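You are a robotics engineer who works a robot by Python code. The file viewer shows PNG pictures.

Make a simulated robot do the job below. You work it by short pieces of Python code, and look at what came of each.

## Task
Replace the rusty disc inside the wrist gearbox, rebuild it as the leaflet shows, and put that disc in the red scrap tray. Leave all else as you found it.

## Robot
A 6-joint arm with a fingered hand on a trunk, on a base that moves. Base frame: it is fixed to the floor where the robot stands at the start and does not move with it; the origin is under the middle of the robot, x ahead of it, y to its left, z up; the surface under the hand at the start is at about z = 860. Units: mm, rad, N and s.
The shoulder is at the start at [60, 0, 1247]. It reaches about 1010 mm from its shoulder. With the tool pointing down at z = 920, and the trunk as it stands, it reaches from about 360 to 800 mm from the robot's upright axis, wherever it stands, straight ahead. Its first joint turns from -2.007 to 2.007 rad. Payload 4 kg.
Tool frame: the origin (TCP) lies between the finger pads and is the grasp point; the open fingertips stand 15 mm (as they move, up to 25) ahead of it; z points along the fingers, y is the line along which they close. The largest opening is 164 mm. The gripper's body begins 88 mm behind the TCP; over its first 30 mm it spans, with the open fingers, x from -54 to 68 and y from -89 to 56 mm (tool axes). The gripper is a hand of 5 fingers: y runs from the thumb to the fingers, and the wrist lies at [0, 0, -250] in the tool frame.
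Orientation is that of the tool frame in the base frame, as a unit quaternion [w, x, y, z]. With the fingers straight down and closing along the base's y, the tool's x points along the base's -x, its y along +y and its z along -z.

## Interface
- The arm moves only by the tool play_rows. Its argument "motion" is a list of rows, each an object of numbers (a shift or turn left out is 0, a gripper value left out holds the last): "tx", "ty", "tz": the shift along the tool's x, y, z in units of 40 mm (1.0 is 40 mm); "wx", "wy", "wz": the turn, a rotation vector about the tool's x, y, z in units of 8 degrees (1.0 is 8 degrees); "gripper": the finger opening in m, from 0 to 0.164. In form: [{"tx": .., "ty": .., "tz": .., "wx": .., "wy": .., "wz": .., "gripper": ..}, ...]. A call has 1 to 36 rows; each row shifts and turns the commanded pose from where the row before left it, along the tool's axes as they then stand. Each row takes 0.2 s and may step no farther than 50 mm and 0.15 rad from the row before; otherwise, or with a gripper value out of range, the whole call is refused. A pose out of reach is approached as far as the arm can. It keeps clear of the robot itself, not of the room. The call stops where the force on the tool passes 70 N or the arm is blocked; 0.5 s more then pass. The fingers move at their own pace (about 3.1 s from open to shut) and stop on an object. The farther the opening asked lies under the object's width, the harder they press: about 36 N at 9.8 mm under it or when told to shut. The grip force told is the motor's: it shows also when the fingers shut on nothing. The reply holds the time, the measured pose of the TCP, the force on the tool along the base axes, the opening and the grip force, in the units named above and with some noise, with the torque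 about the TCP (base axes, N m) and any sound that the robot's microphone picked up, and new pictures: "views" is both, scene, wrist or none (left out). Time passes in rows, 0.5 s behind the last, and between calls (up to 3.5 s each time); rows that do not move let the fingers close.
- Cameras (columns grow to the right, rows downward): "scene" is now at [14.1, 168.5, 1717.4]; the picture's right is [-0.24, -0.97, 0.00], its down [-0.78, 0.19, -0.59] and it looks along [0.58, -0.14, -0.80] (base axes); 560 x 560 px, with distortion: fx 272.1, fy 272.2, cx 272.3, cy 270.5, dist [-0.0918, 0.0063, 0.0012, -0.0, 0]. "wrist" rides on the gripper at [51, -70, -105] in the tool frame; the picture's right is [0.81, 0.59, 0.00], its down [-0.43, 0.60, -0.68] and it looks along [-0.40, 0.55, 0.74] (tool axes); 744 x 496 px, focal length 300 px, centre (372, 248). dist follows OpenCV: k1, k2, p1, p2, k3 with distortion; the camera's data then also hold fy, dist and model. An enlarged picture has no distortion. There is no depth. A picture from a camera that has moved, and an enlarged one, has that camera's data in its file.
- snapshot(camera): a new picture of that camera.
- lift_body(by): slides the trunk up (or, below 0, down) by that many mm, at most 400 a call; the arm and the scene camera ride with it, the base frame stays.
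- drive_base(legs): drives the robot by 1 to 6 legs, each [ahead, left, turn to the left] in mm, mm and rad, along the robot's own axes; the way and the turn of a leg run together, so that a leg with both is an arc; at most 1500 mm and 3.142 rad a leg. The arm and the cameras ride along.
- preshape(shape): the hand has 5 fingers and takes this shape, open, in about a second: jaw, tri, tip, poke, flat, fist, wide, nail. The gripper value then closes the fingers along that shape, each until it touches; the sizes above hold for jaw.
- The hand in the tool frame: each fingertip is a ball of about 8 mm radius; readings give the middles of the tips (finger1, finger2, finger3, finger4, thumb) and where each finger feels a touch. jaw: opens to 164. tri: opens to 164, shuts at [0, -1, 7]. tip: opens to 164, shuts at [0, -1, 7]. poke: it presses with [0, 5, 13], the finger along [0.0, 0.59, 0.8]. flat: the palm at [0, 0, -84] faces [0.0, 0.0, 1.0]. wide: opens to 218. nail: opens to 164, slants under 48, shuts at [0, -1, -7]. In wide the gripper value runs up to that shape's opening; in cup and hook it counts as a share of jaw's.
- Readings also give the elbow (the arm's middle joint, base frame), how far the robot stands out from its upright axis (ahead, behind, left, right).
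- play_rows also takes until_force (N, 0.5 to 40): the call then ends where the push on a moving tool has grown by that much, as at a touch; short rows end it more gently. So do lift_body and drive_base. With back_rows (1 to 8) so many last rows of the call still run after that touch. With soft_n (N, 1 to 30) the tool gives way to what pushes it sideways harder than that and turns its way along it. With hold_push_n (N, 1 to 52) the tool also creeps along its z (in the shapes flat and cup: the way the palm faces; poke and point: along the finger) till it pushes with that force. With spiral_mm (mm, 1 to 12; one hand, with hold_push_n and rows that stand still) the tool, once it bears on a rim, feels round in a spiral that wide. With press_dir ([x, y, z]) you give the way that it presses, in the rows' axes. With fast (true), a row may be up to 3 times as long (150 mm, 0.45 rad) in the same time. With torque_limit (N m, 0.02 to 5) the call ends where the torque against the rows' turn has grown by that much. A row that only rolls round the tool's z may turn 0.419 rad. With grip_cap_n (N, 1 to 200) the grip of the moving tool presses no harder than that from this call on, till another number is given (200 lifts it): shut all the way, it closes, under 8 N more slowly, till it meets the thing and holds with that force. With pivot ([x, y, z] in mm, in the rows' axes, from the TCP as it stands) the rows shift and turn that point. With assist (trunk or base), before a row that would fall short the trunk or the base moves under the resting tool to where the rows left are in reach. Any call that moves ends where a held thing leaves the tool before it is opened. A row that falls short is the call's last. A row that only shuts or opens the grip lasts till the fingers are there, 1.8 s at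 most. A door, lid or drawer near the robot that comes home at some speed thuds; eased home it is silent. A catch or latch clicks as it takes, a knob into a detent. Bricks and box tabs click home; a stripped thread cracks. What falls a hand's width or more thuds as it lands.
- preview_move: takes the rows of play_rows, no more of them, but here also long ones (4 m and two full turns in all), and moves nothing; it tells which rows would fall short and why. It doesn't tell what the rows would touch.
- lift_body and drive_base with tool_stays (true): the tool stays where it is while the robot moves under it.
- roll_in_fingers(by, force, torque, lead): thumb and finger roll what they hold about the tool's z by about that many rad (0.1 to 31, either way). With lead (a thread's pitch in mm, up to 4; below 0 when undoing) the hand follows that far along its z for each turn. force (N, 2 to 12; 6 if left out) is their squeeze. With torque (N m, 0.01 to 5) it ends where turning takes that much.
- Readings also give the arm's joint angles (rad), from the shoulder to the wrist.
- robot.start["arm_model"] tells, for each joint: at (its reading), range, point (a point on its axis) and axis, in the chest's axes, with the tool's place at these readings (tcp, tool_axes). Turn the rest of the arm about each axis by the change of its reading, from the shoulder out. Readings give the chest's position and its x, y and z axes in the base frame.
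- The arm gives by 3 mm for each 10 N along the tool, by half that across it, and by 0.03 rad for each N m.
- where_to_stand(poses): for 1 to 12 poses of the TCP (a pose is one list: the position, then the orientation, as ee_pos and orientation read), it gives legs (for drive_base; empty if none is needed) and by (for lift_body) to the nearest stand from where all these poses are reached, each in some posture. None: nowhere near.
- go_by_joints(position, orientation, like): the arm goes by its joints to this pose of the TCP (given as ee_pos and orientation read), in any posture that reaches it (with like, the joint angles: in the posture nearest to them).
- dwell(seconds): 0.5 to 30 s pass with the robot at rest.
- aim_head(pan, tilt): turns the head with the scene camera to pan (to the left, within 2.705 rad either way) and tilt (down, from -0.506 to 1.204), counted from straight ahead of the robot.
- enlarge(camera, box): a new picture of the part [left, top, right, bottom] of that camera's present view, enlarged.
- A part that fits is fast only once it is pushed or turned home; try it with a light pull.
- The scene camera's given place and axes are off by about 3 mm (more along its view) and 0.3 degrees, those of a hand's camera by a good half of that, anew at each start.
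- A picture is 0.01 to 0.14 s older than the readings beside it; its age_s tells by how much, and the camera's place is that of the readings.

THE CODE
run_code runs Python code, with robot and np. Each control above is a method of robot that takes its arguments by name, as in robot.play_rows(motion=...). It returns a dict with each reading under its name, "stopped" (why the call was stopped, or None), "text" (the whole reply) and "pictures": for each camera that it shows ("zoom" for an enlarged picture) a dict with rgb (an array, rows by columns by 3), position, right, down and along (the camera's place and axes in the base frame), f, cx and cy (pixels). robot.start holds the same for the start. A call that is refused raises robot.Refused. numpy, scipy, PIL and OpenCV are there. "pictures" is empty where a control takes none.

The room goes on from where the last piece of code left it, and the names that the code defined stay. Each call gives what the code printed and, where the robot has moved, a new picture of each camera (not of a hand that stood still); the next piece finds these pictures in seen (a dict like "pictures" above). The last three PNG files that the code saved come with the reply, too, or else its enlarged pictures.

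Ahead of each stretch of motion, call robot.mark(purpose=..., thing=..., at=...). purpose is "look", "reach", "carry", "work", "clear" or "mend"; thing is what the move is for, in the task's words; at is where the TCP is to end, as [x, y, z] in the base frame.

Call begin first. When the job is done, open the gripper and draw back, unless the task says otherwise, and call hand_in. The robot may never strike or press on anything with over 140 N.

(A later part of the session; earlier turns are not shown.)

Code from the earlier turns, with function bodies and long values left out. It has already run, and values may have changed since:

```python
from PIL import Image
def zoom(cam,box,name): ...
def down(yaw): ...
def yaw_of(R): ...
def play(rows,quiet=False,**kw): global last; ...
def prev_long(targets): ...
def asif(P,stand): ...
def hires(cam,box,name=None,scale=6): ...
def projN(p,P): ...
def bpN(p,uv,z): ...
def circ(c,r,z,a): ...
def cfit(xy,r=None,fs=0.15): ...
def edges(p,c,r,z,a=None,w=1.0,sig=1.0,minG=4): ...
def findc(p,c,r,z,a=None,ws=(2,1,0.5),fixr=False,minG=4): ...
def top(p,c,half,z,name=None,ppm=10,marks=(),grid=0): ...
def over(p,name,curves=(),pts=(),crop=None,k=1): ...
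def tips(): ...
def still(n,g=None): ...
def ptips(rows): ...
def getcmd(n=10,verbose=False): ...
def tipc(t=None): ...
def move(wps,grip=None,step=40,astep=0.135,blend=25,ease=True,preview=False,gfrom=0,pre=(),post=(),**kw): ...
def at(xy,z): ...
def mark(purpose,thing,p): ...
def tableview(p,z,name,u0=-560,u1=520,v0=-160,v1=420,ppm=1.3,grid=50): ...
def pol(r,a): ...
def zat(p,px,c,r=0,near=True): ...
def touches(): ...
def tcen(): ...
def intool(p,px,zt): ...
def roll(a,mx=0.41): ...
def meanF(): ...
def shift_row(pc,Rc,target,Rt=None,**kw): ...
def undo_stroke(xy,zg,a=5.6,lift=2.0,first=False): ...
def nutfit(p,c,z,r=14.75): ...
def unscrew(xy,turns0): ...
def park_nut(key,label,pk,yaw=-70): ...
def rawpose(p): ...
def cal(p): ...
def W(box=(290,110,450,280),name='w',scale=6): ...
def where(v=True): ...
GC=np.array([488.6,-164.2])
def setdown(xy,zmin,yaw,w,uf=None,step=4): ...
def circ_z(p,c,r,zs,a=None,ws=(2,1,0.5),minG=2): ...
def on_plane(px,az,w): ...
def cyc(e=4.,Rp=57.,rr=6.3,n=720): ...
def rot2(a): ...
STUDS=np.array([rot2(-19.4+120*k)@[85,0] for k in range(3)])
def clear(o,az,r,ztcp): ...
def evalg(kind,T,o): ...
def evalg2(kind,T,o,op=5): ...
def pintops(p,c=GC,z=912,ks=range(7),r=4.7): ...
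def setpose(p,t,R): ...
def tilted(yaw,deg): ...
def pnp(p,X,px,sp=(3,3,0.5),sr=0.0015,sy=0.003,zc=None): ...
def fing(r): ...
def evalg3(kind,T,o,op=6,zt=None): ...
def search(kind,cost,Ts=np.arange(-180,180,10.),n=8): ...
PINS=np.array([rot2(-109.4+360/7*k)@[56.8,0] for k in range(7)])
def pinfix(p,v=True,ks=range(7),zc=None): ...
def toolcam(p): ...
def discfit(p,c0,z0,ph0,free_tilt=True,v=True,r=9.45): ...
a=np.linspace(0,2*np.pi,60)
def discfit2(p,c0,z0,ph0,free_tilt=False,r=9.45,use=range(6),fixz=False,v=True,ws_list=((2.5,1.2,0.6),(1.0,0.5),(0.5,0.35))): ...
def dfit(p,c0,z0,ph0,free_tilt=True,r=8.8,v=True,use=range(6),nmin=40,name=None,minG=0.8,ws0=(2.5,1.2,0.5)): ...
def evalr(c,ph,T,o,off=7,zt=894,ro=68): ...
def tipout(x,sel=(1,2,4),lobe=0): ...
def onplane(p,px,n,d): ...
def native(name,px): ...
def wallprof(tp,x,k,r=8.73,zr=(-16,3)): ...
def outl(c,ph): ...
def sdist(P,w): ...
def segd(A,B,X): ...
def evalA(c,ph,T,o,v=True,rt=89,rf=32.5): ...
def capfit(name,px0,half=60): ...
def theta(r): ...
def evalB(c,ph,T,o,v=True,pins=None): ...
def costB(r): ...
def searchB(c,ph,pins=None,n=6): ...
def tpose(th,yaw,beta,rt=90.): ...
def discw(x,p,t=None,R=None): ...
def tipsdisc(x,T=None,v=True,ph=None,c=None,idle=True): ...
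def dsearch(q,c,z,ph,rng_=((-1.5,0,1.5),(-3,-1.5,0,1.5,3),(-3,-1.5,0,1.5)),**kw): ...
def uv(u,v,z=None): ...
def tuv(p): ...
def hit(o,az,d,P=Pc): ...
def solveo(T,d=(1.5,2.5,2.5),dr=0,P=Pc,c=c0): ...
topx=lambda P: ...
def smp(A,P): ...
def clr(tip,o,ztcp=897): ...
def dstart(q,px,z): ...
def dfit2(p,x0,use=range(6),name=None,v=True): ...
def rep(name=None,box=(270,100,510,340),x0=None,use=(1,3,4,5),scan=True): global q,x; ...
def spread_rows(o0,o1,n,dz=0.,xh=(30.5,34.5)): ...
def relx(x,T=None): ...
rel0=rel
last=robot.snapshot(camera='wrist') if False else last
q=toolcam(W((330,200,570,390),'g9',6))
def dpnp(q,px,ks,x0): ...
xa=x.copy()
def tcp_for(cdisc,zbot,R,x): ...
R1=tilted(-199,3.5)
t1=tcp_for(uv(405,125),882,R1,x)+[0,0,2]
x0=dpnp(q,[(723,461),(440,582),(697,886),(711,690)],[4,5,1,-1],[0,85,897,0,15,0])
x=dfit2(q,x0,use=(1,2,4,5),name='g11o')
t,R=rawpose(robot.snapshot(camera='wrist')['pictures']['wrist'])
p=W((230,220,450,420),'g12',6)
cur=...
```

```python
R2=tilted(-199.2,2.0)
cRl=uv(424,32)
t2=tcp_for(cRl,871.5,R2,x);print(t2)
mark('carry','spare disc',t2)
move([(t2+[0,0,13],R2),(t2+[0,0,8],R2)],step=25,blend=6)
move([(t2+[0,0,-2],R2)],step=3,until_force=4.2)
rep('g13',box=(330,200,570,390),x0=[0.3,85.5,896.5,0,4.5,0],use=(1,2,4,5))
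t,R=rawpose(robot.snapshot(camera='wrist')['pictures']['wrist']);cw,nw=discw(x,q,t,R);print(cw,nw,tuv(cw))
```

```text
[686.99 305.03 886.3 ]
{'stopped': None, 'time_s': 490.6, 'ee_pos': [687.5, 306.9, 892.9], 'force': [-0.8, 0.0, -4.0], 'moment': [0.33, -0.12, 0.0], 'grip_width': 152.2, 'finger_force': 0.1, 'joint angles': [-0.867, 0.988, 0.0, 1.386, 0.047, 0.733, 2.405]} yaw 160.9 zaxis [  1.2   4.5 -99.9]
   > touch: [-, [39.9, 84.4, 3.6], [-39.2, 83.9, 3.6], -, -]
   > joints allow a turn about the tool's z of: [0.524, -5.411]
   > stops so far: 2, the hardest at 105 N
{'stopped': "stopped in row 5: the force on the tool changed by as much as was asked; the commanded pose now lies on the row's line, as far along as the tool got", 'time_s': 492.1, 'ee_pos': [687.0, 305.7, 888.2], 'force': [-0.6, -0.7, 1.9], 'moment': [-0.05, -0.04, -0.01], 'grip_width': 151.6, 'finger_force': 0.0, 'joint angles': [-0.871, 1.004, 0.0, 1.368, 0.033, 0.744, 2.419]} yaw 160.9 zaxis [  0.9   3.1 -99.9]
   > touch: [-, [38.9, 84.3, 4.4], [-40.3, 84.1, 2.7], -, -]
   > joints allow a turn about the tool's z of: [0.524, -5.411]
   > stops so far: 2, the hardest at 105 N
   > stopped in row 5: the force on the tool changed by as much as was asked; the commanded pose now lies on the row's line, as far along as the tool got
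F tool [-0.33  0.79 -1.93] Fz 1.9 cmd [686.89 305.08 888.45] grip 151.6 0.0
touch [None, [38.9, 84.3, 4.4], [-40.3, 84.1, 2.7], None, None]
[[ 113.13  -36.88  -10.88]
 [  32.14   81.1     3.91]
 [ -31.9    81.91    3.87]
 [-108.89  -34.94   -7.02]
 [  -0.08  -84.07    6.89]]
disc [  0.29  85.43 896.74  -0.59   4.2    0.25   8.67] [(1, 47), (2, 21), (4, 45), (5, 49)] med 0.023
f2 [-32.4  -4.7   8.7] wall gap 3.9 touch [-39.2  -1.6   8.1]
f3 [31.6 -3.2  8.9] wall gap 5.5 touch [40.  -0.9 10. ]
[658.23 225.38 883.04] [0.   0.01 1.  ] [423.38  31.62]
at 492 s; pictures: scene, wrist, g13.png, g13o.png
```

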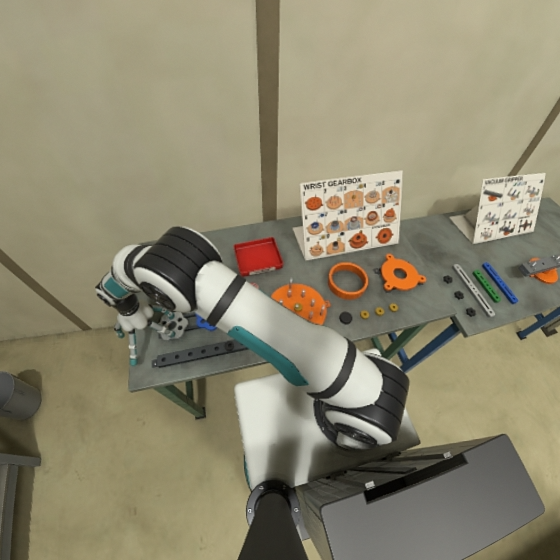

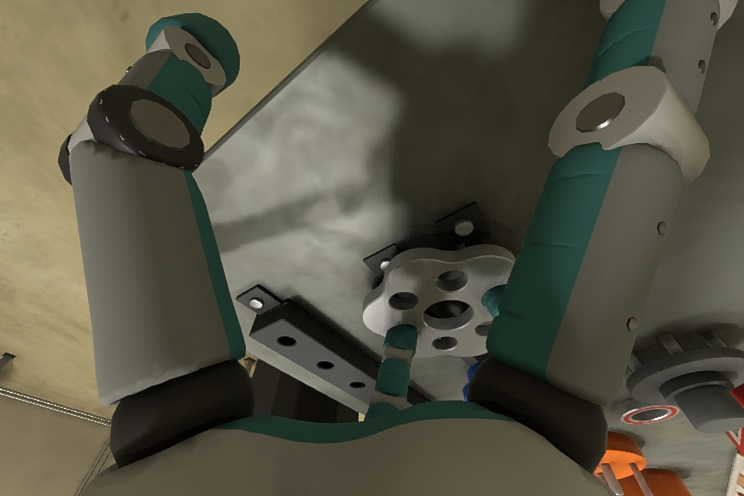

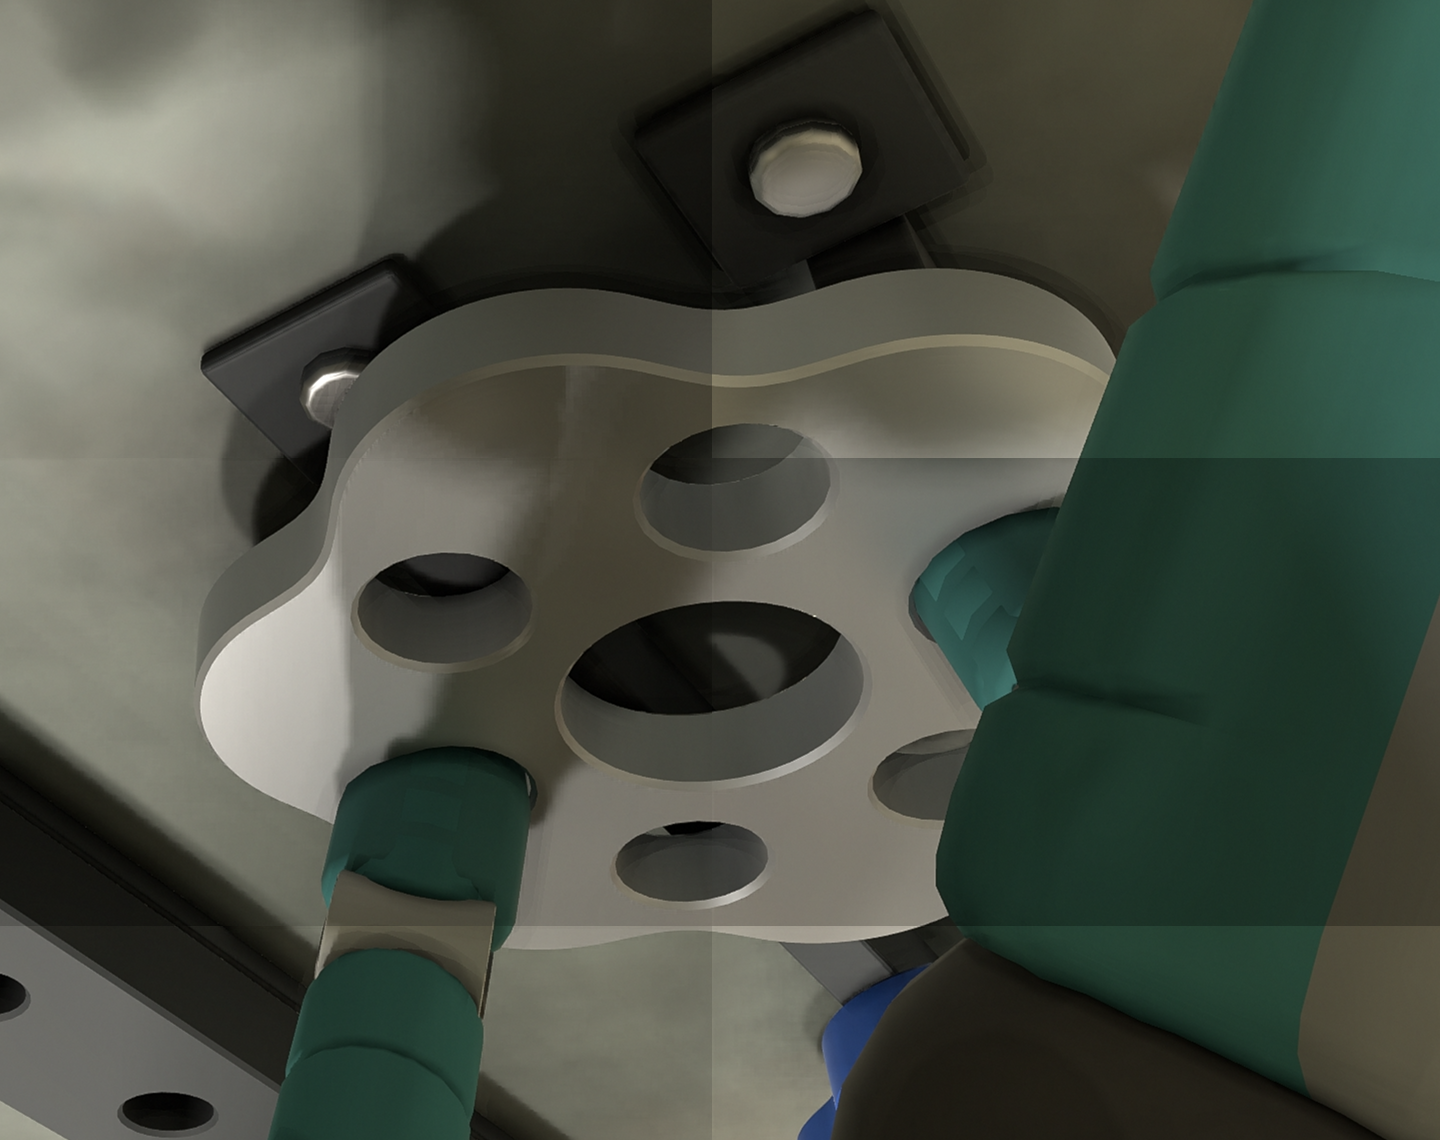

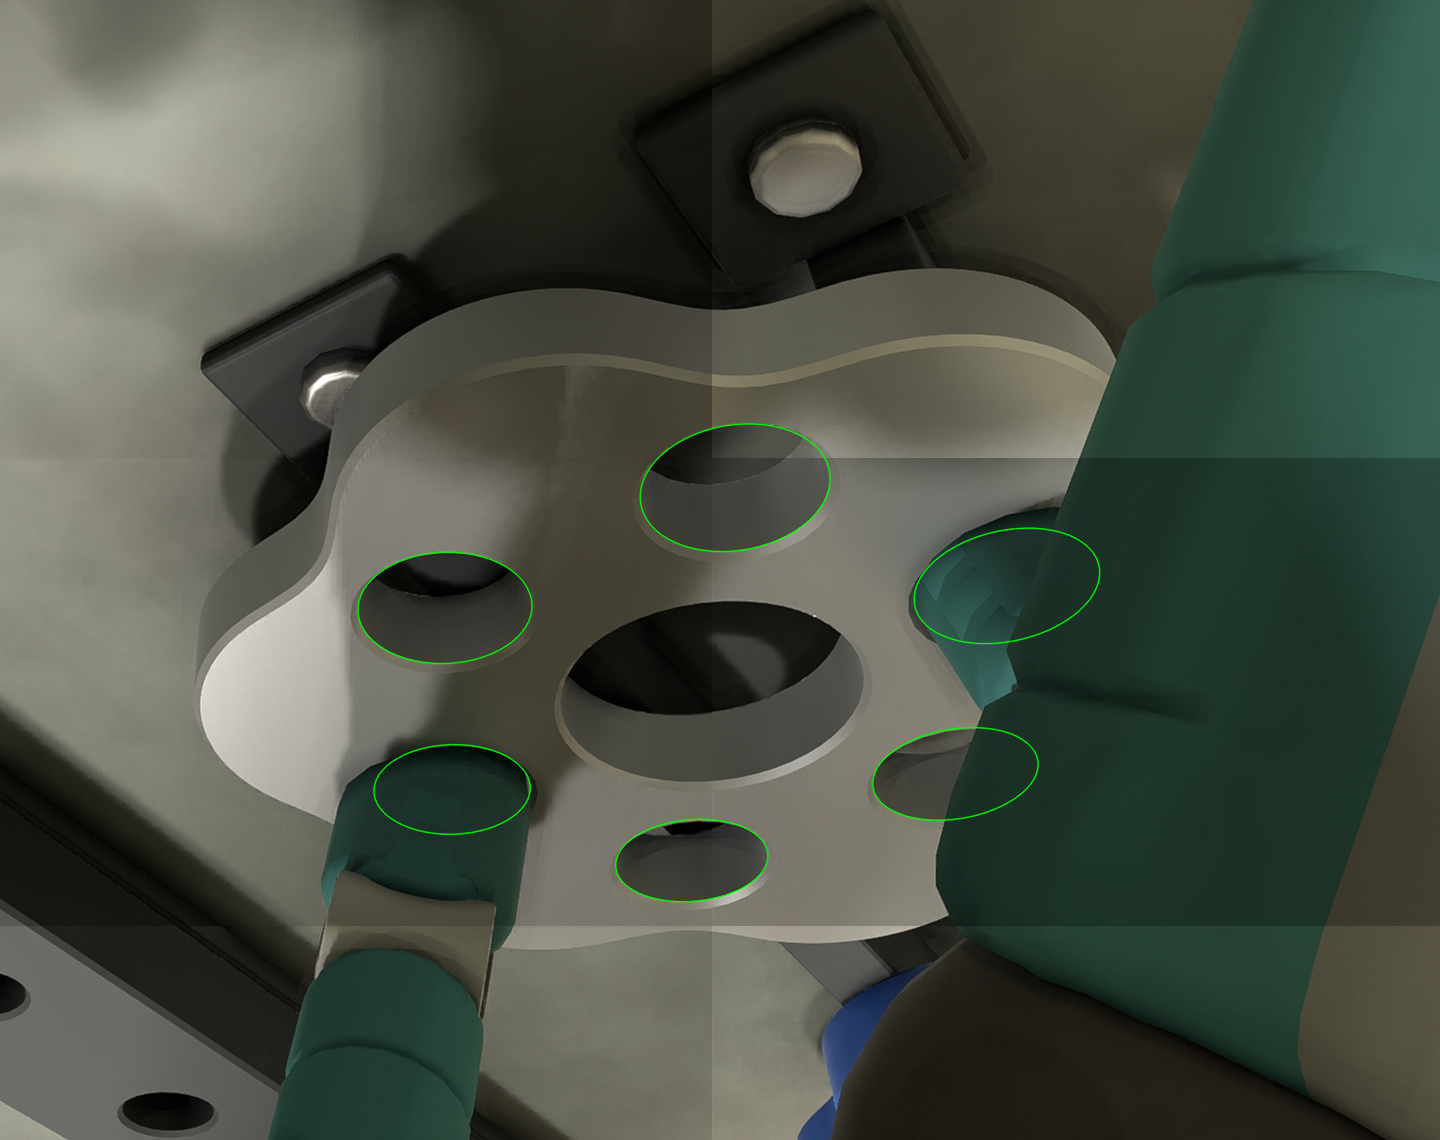

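```python
ps=zoom('scene',(262,275,334,335),'s_p')
print(ps['rgb'].shape,ps['f'])
cur=[]
for k in range(7):
    for z_,r_ in ((881.2,6.3),(912.8,5.0)):
        cur.append(np.c_[GC+PINS[k]+r_*np.c_[np.cos(a),np.sin(a)],0*a+z_])
for s_ in STUDS: cur.append(np.c_[GC+s_+4*np.c_[np.cos(a),np.sin(a)],0*a+944])
over(ps,'s_po',curves=cur,k=2)
Image.fromarray(ps['rgb']).resize((ps['rgb'].shape[1]*2,ps['rgb'].shape[0]*2),Image.BICUBIC).save('s_p2.png')
```

```text
(560, 560, 3) 2098.6
at 492 s; pictures: s_p.png, s_po.png, s_p2.png
```

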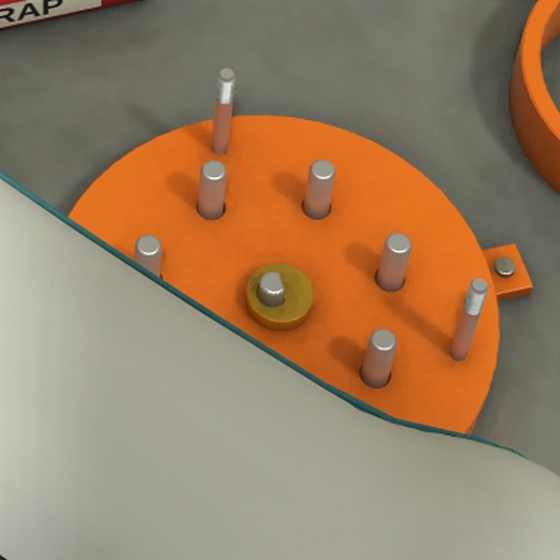

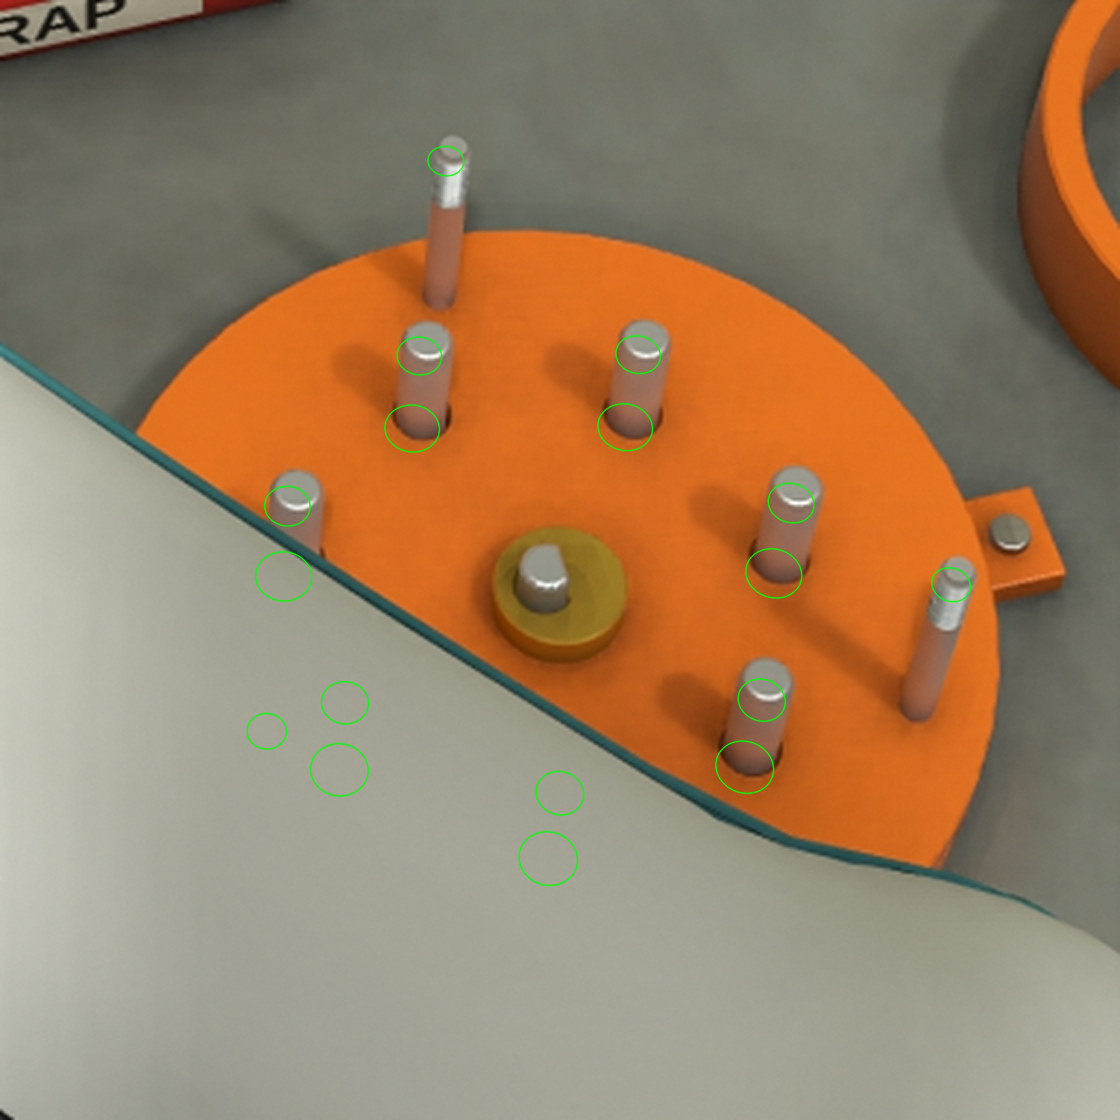

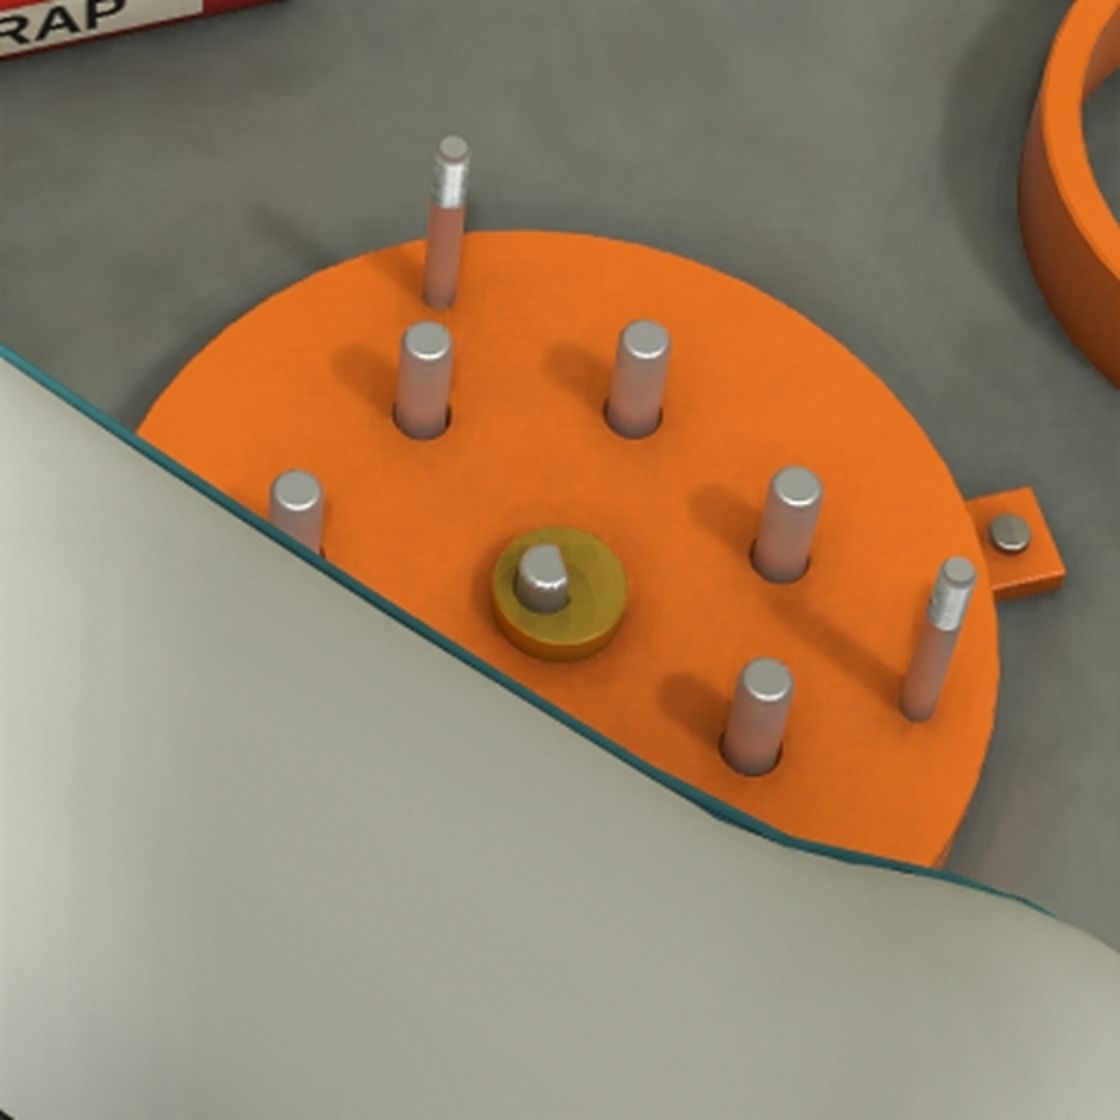

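```python
pc,Rc,_=getcmd()
cSc=cw[:2]+(pc-t)[:2]-1.2*Rc[:2,1]-0.5*Rc[:2,0]*(-1)*(-1)*0
az_h=yaw_of(R)+x[3];print('hole az',az_h,cSc)
YH=az_h-360+90          # tool +y along a hole direction
print(YH)
tH=cSc-22.3*rot2(YH)[:,1]
mark('reach','spare disc',at(tH,884))
rows=spread_rows(152,86,8,dz=-0.5)
k=40.7/sum(r['ty']*40 for r in rows)
for r in rows: r['ty']*=k;r['wx']=1.0/8/8*0
play(rows+[{},{'tz':-4/40},{'tz':-8/40},{'tz':-6/40}],quiet=True)
print(last['stopped'],last['force'],touches(),last['grip_width'])
move([(at(tH,906),down(YH)),(at(tH,902),down(YH))],grip=77,step=15,blend=2,post=[{}])
t,R,pc,Rc=where()
rep('g14',x0=[0.5,23,880,30,0,0],use=range(6))
```

```text
hole az 160.37465370190677 [659.41 225.68]
-109.62534629809323
None [-0.9, -0.5, -0.4] [None, None, None, None, None] 91.6
{'stopped': None, 'time_s': 498.3, 'ee_pos': [637.1, 233.2, 901.3], 'force': [0.0, 0.0, -0.8], 'moment': [0.01, -0.02, -0.02], 'grip_width': 75.9, 'finger_force': 0.0, 'joint angles': [-0.815, 0.827, 0.0, 1.686, -0.002, 0.628, 0.831]} yaw -109.8 zaxis [  -0.2   -0.1 -100. ]
   > joints allow a turn about the tool's z of: [2.094, -3.84]
   > stops so far: 2, the hardest at 105 N
true [637.84 233.58 901.04] yaw -109.90 tilt [-0.13 -0.21] | cmd [638.39 233.14 901.31] yaw -109.65 | true-cmd [-0.55  0.44 -0.27]
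F tool [-0.  -0.   0.8] Fz -0.8 cmd [638.32 233.08 901.17] grip 75.9 0.0
touch [None, None, None, None, None]
[[ 113.15  -36.09  -11.01]
 [  27.22   37.04    6.72]
 [ -26.9    37.93    6.68]
 [-110.85  -36.22  -10.22]
 [   0.1   -47.15    6.81]]
disc [  4.57  18.37 878.22  32.38  -0.04   0.6    8.67] [(0, 18), (1, 20), (2, 16), (3, 30), (4, 27), (5, 25)] med 0.123
f2 [-36.9   1.8  24.1] wall gap 3.0 
f3 [10.6 27.6 24.5] wall gap -26.0
at 498 s; pictures: scene, wrist, g14.png, g14o.png
```

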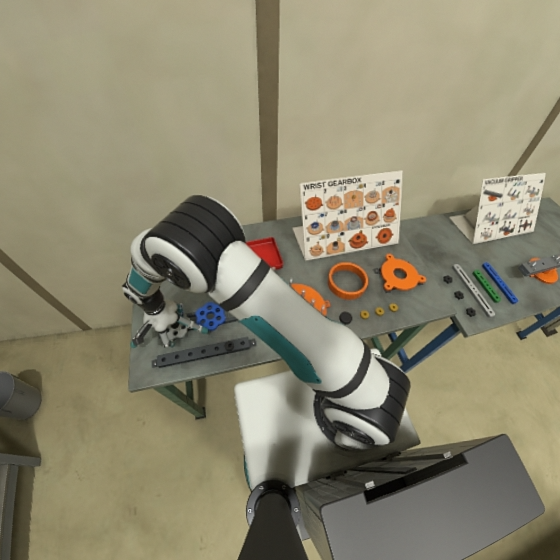

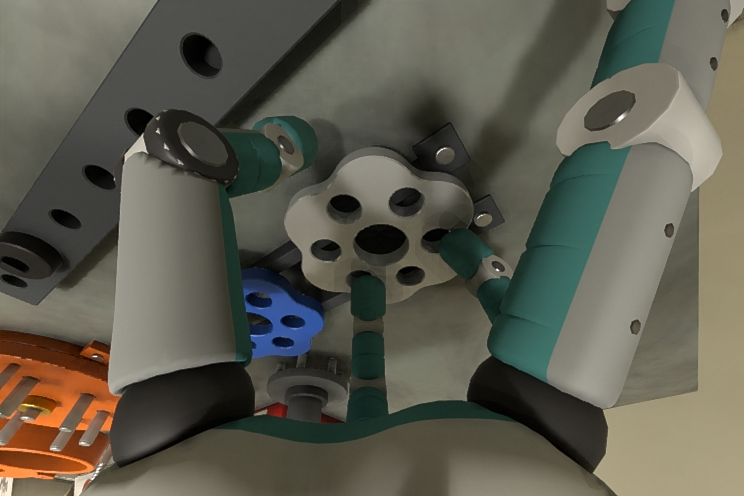

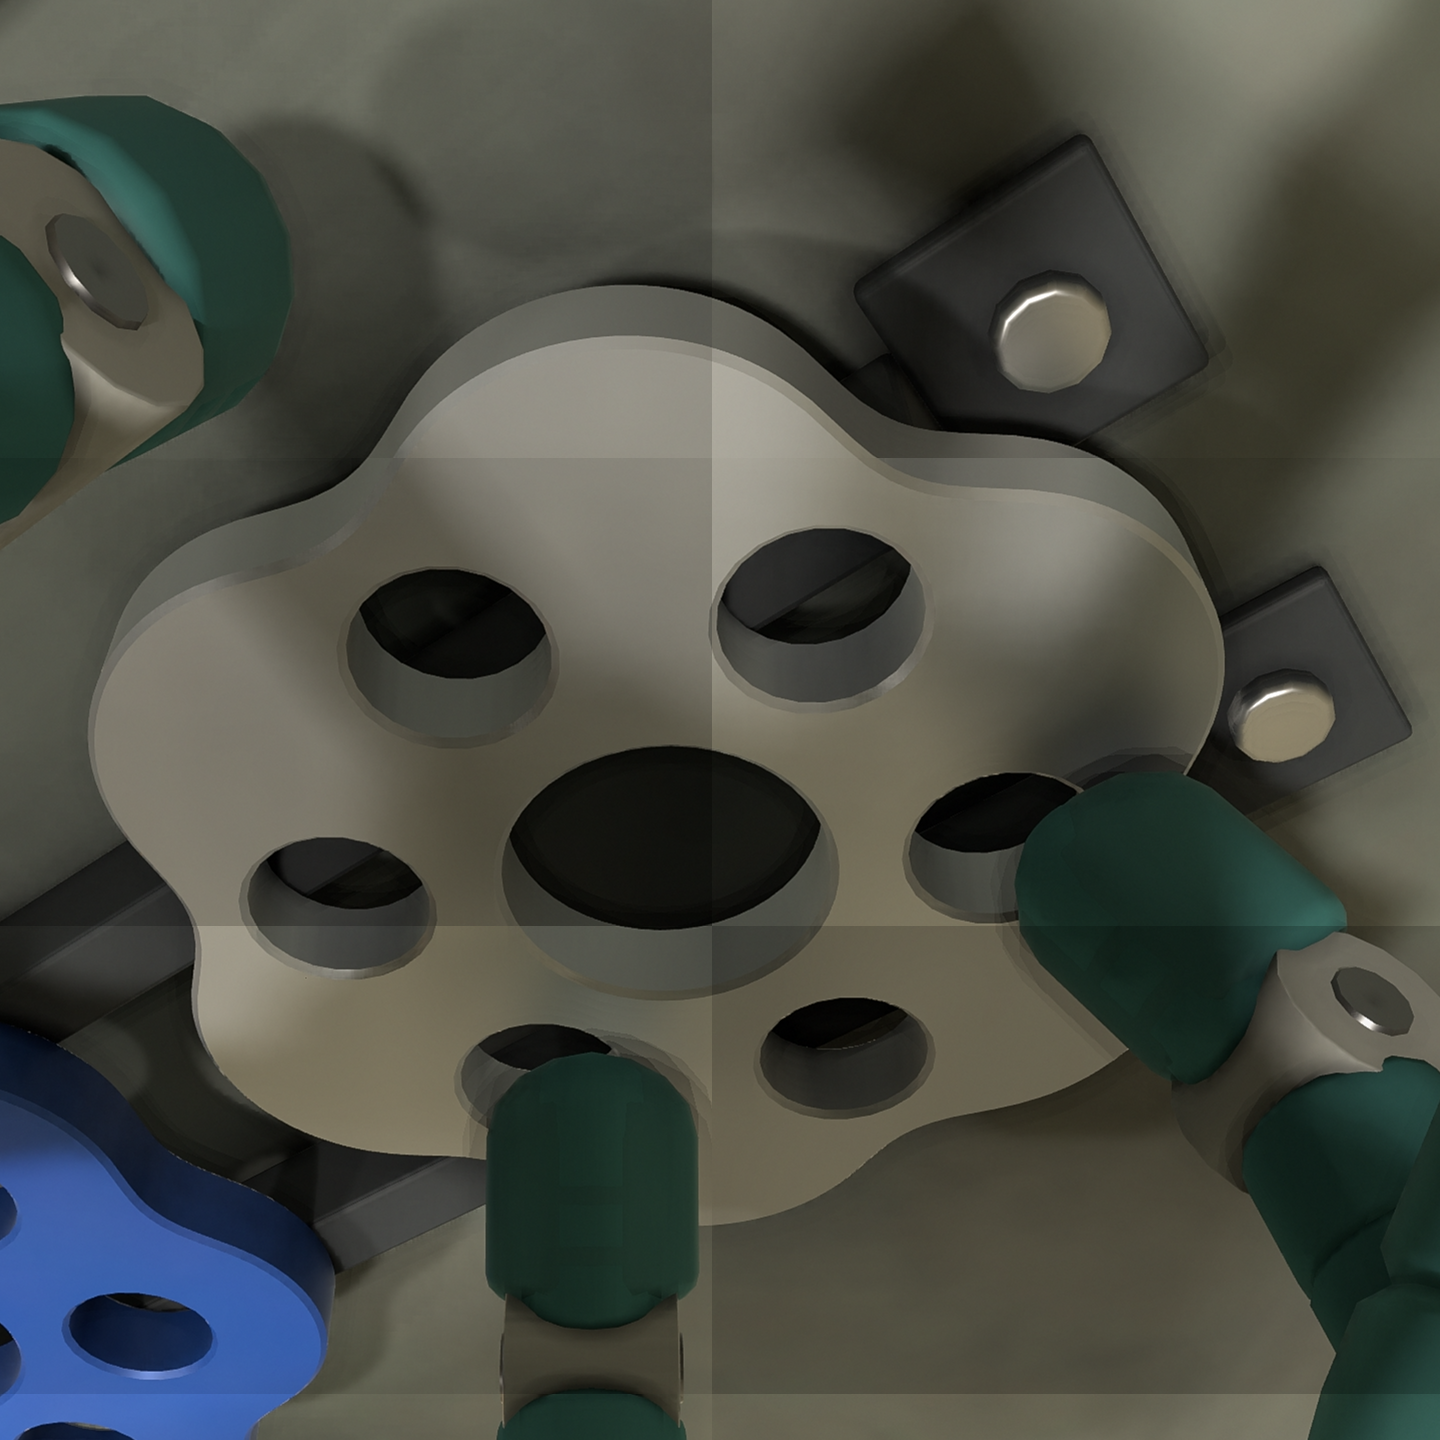

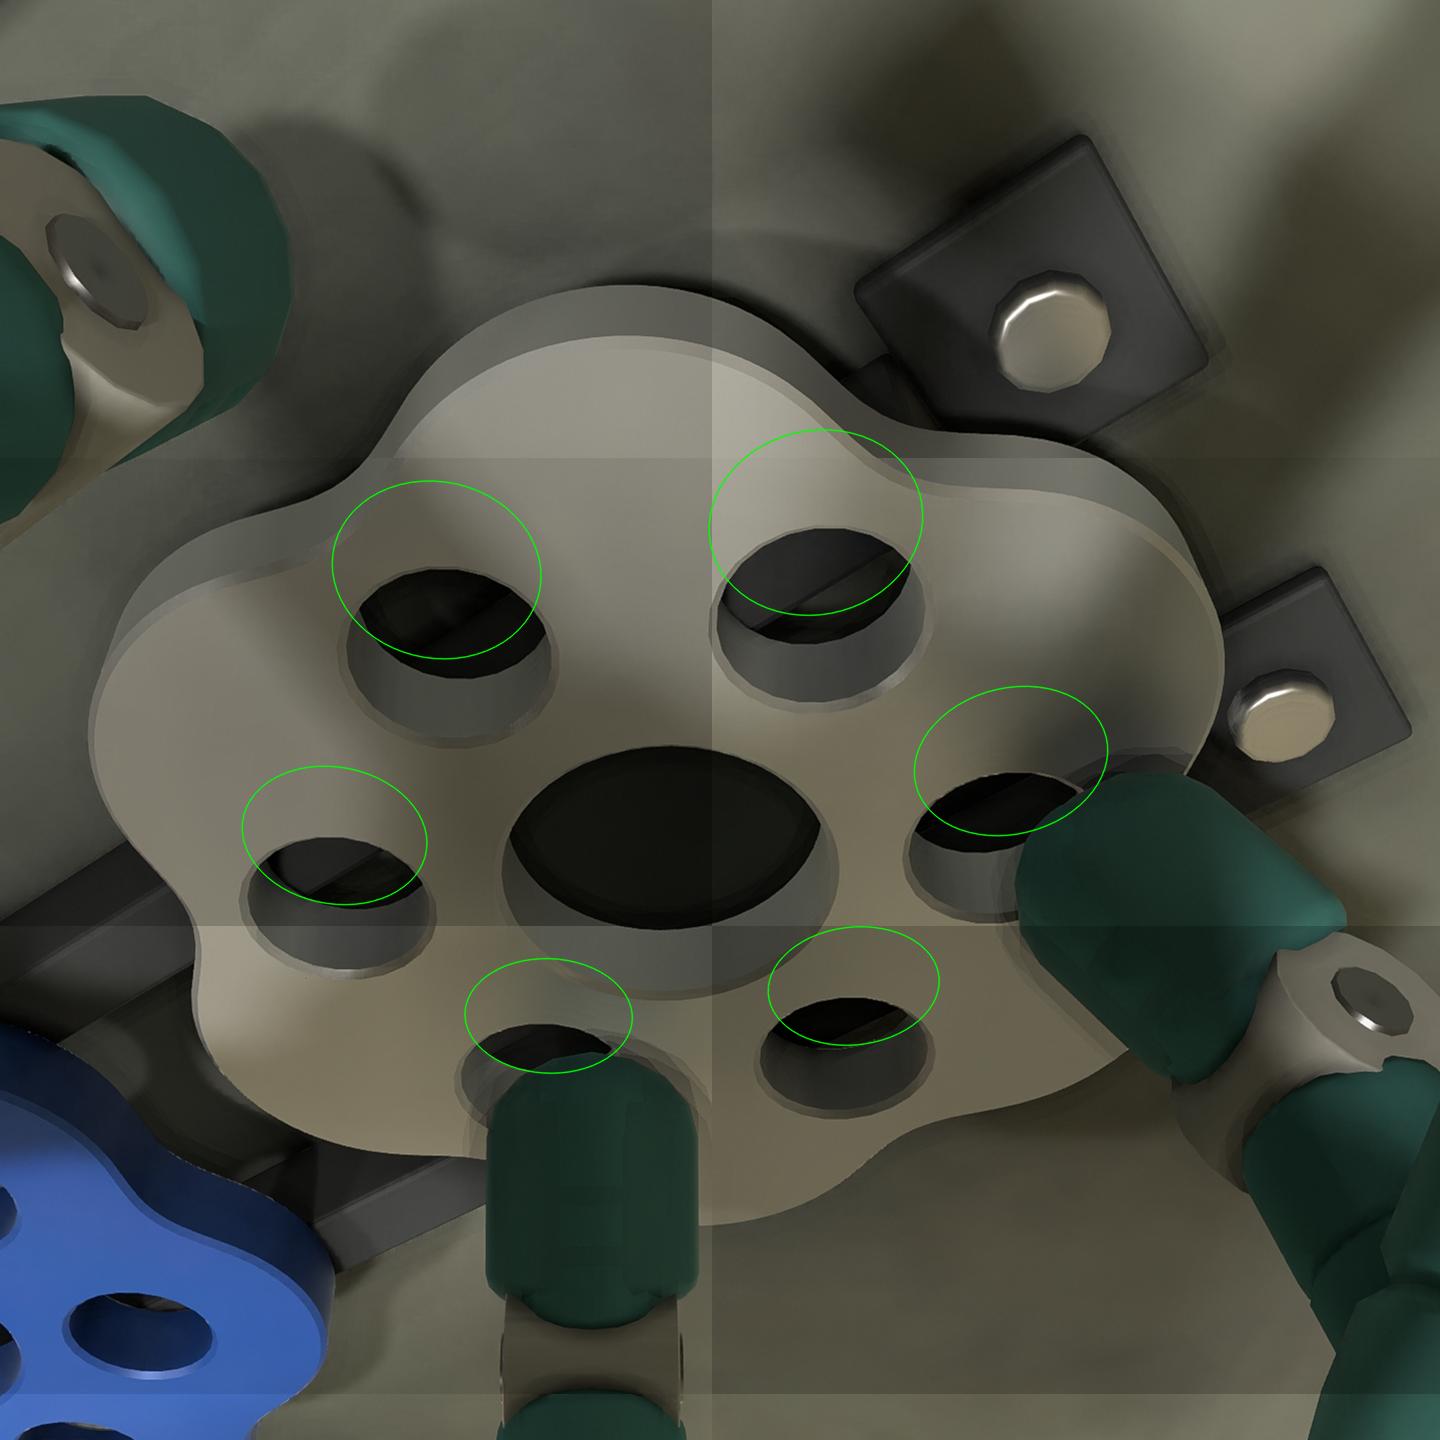

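```python
rel=rel0
c_,z_,ph_=dstart(q,[(449,652),(821,615),(1005,843),(845,1054),(543,1078),(339,903)],880);print(c_,z_,ph_)
x=dfit2(q,[c_[0],c_[1],z_,ph_%60,0,0],use=(1,3,4,5));rel(x)
cw,nw=discw(x,q,t,R);print(cw,nw,tuv(cw))
```

```text
[ 8.4  23.93] 880.7448102097205 -29.081556418224142
disc [  8.79  24.37 880.41  30.93  -0.09  -0.12   8.67] [(1, 72), (3, 72), (4, 72), (5, 72)] med 0.023
th [-10.  -71.2  22. ] wall gap 24.8 
f2 [-35.7  13.2  22. ] wall gap -0.1 
f3 [18.4 13.3 22. ] wall gap -0.5 
[657.74 216.97 881.45] [0. 0. 1.] [415.27  33.89]
at 498 s; pictures: scene, wrist
```

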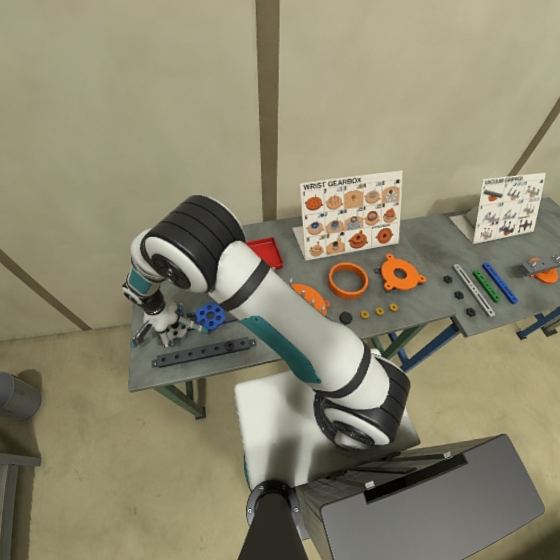

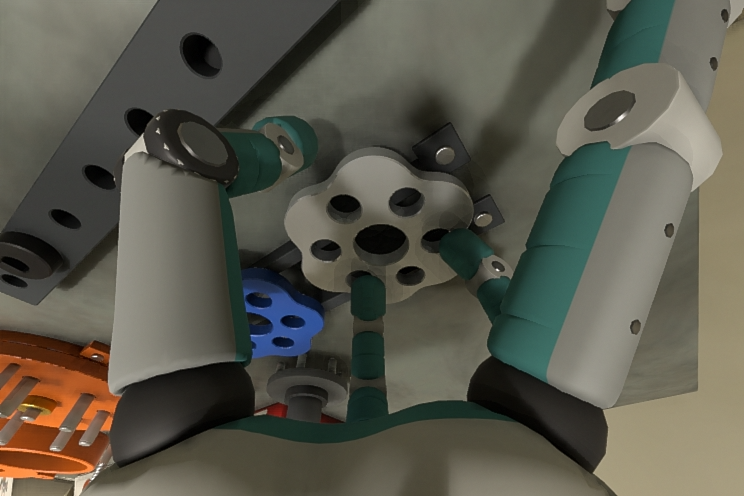

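```python
pc,Rc,_=getcmd();y0=yaw_of(Rc)
cSc=pc[:2]+rot2(y0)@np.array([8.79-0.5,24.37-0.8]);YH=y0+0.93
tH=cSc-23.0*rot2(YH)[:,1]
zH=pc[2]-15.8
mark('reach','spare disc',at(tH,zH))
move([(at(tH,pc[2]-1.5),down(YH)),(at(tH,zH),down(YH))],step=4.5,blend=1,until_force=7)
rep('g15',x0=[0.8,23.8,895.5,30,0,0])
```

```text
{'stopped': "stopped in row 7: the force on the tool changed by as much as was asked; the commanded pose now lies on the row's line, as far along as the tool got", 'time_s': 500.4, 'ee_pos': [636.1, 225.4, 890.2], 'force': [-1.8, -1.6, 3.0], 'moment': [0.0, -0.12, -0.05], 'grip_width': 76.1, 'finger_force': 0.0, 'joint angles': [-0.805, 0.841, 0.0, 1.698, -0.005, 0.6, 0.808]} yaw -109.0 zaxis [   0.1   -0.4 -100. ]
   > touch: [-, [30.5, 41.4, 7.4], [-30.1, 40.0, 7.6], -, -]
   > joints allow a turn about the tool's z of: [2.094, -3.665]
   > stops so far: 2, the hardest at 105 N
   > stopped in row 7: the force on the tool changed by as much as was asked; the commanded pose now lies on the row's line, as far along as the tool got
F tool [-2.1  -1.19 -3.  ] Fz 3.0 cmd [635.86 224.92 888.86] grip 76.1 0.0
touch [None, [30.5, 41.4, 7.4], [-30.1, 40.0, 7.6], None, None]
[[ 113.02  -36.05  -11.38]
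 [  26.02   36.86    5.87]
 [ -27.04   37.04    5.73]
 [-111.86  -35.87  -10.14]
 [   0.14  -47.02    6.98]]
disc [  1.34  24.07 892.38  29.98  -0.33  -0.01   8.67] [(1, 72), (3, 71), (4, 72), (5, 72)] med 0.024
th [ -1.5 -71.1   9.7] wall gap 24.7 
f2 [-27.4  12.8  11.1] wall gap 5.7 touch [-31.8  17.3   9.6]
f3 [25.7 13.  11.2] wall gap 5.5 touch [28.8 15.9  9.3]
at 500 s; pictures: scene, wrist, g15.png, g15o.png
```

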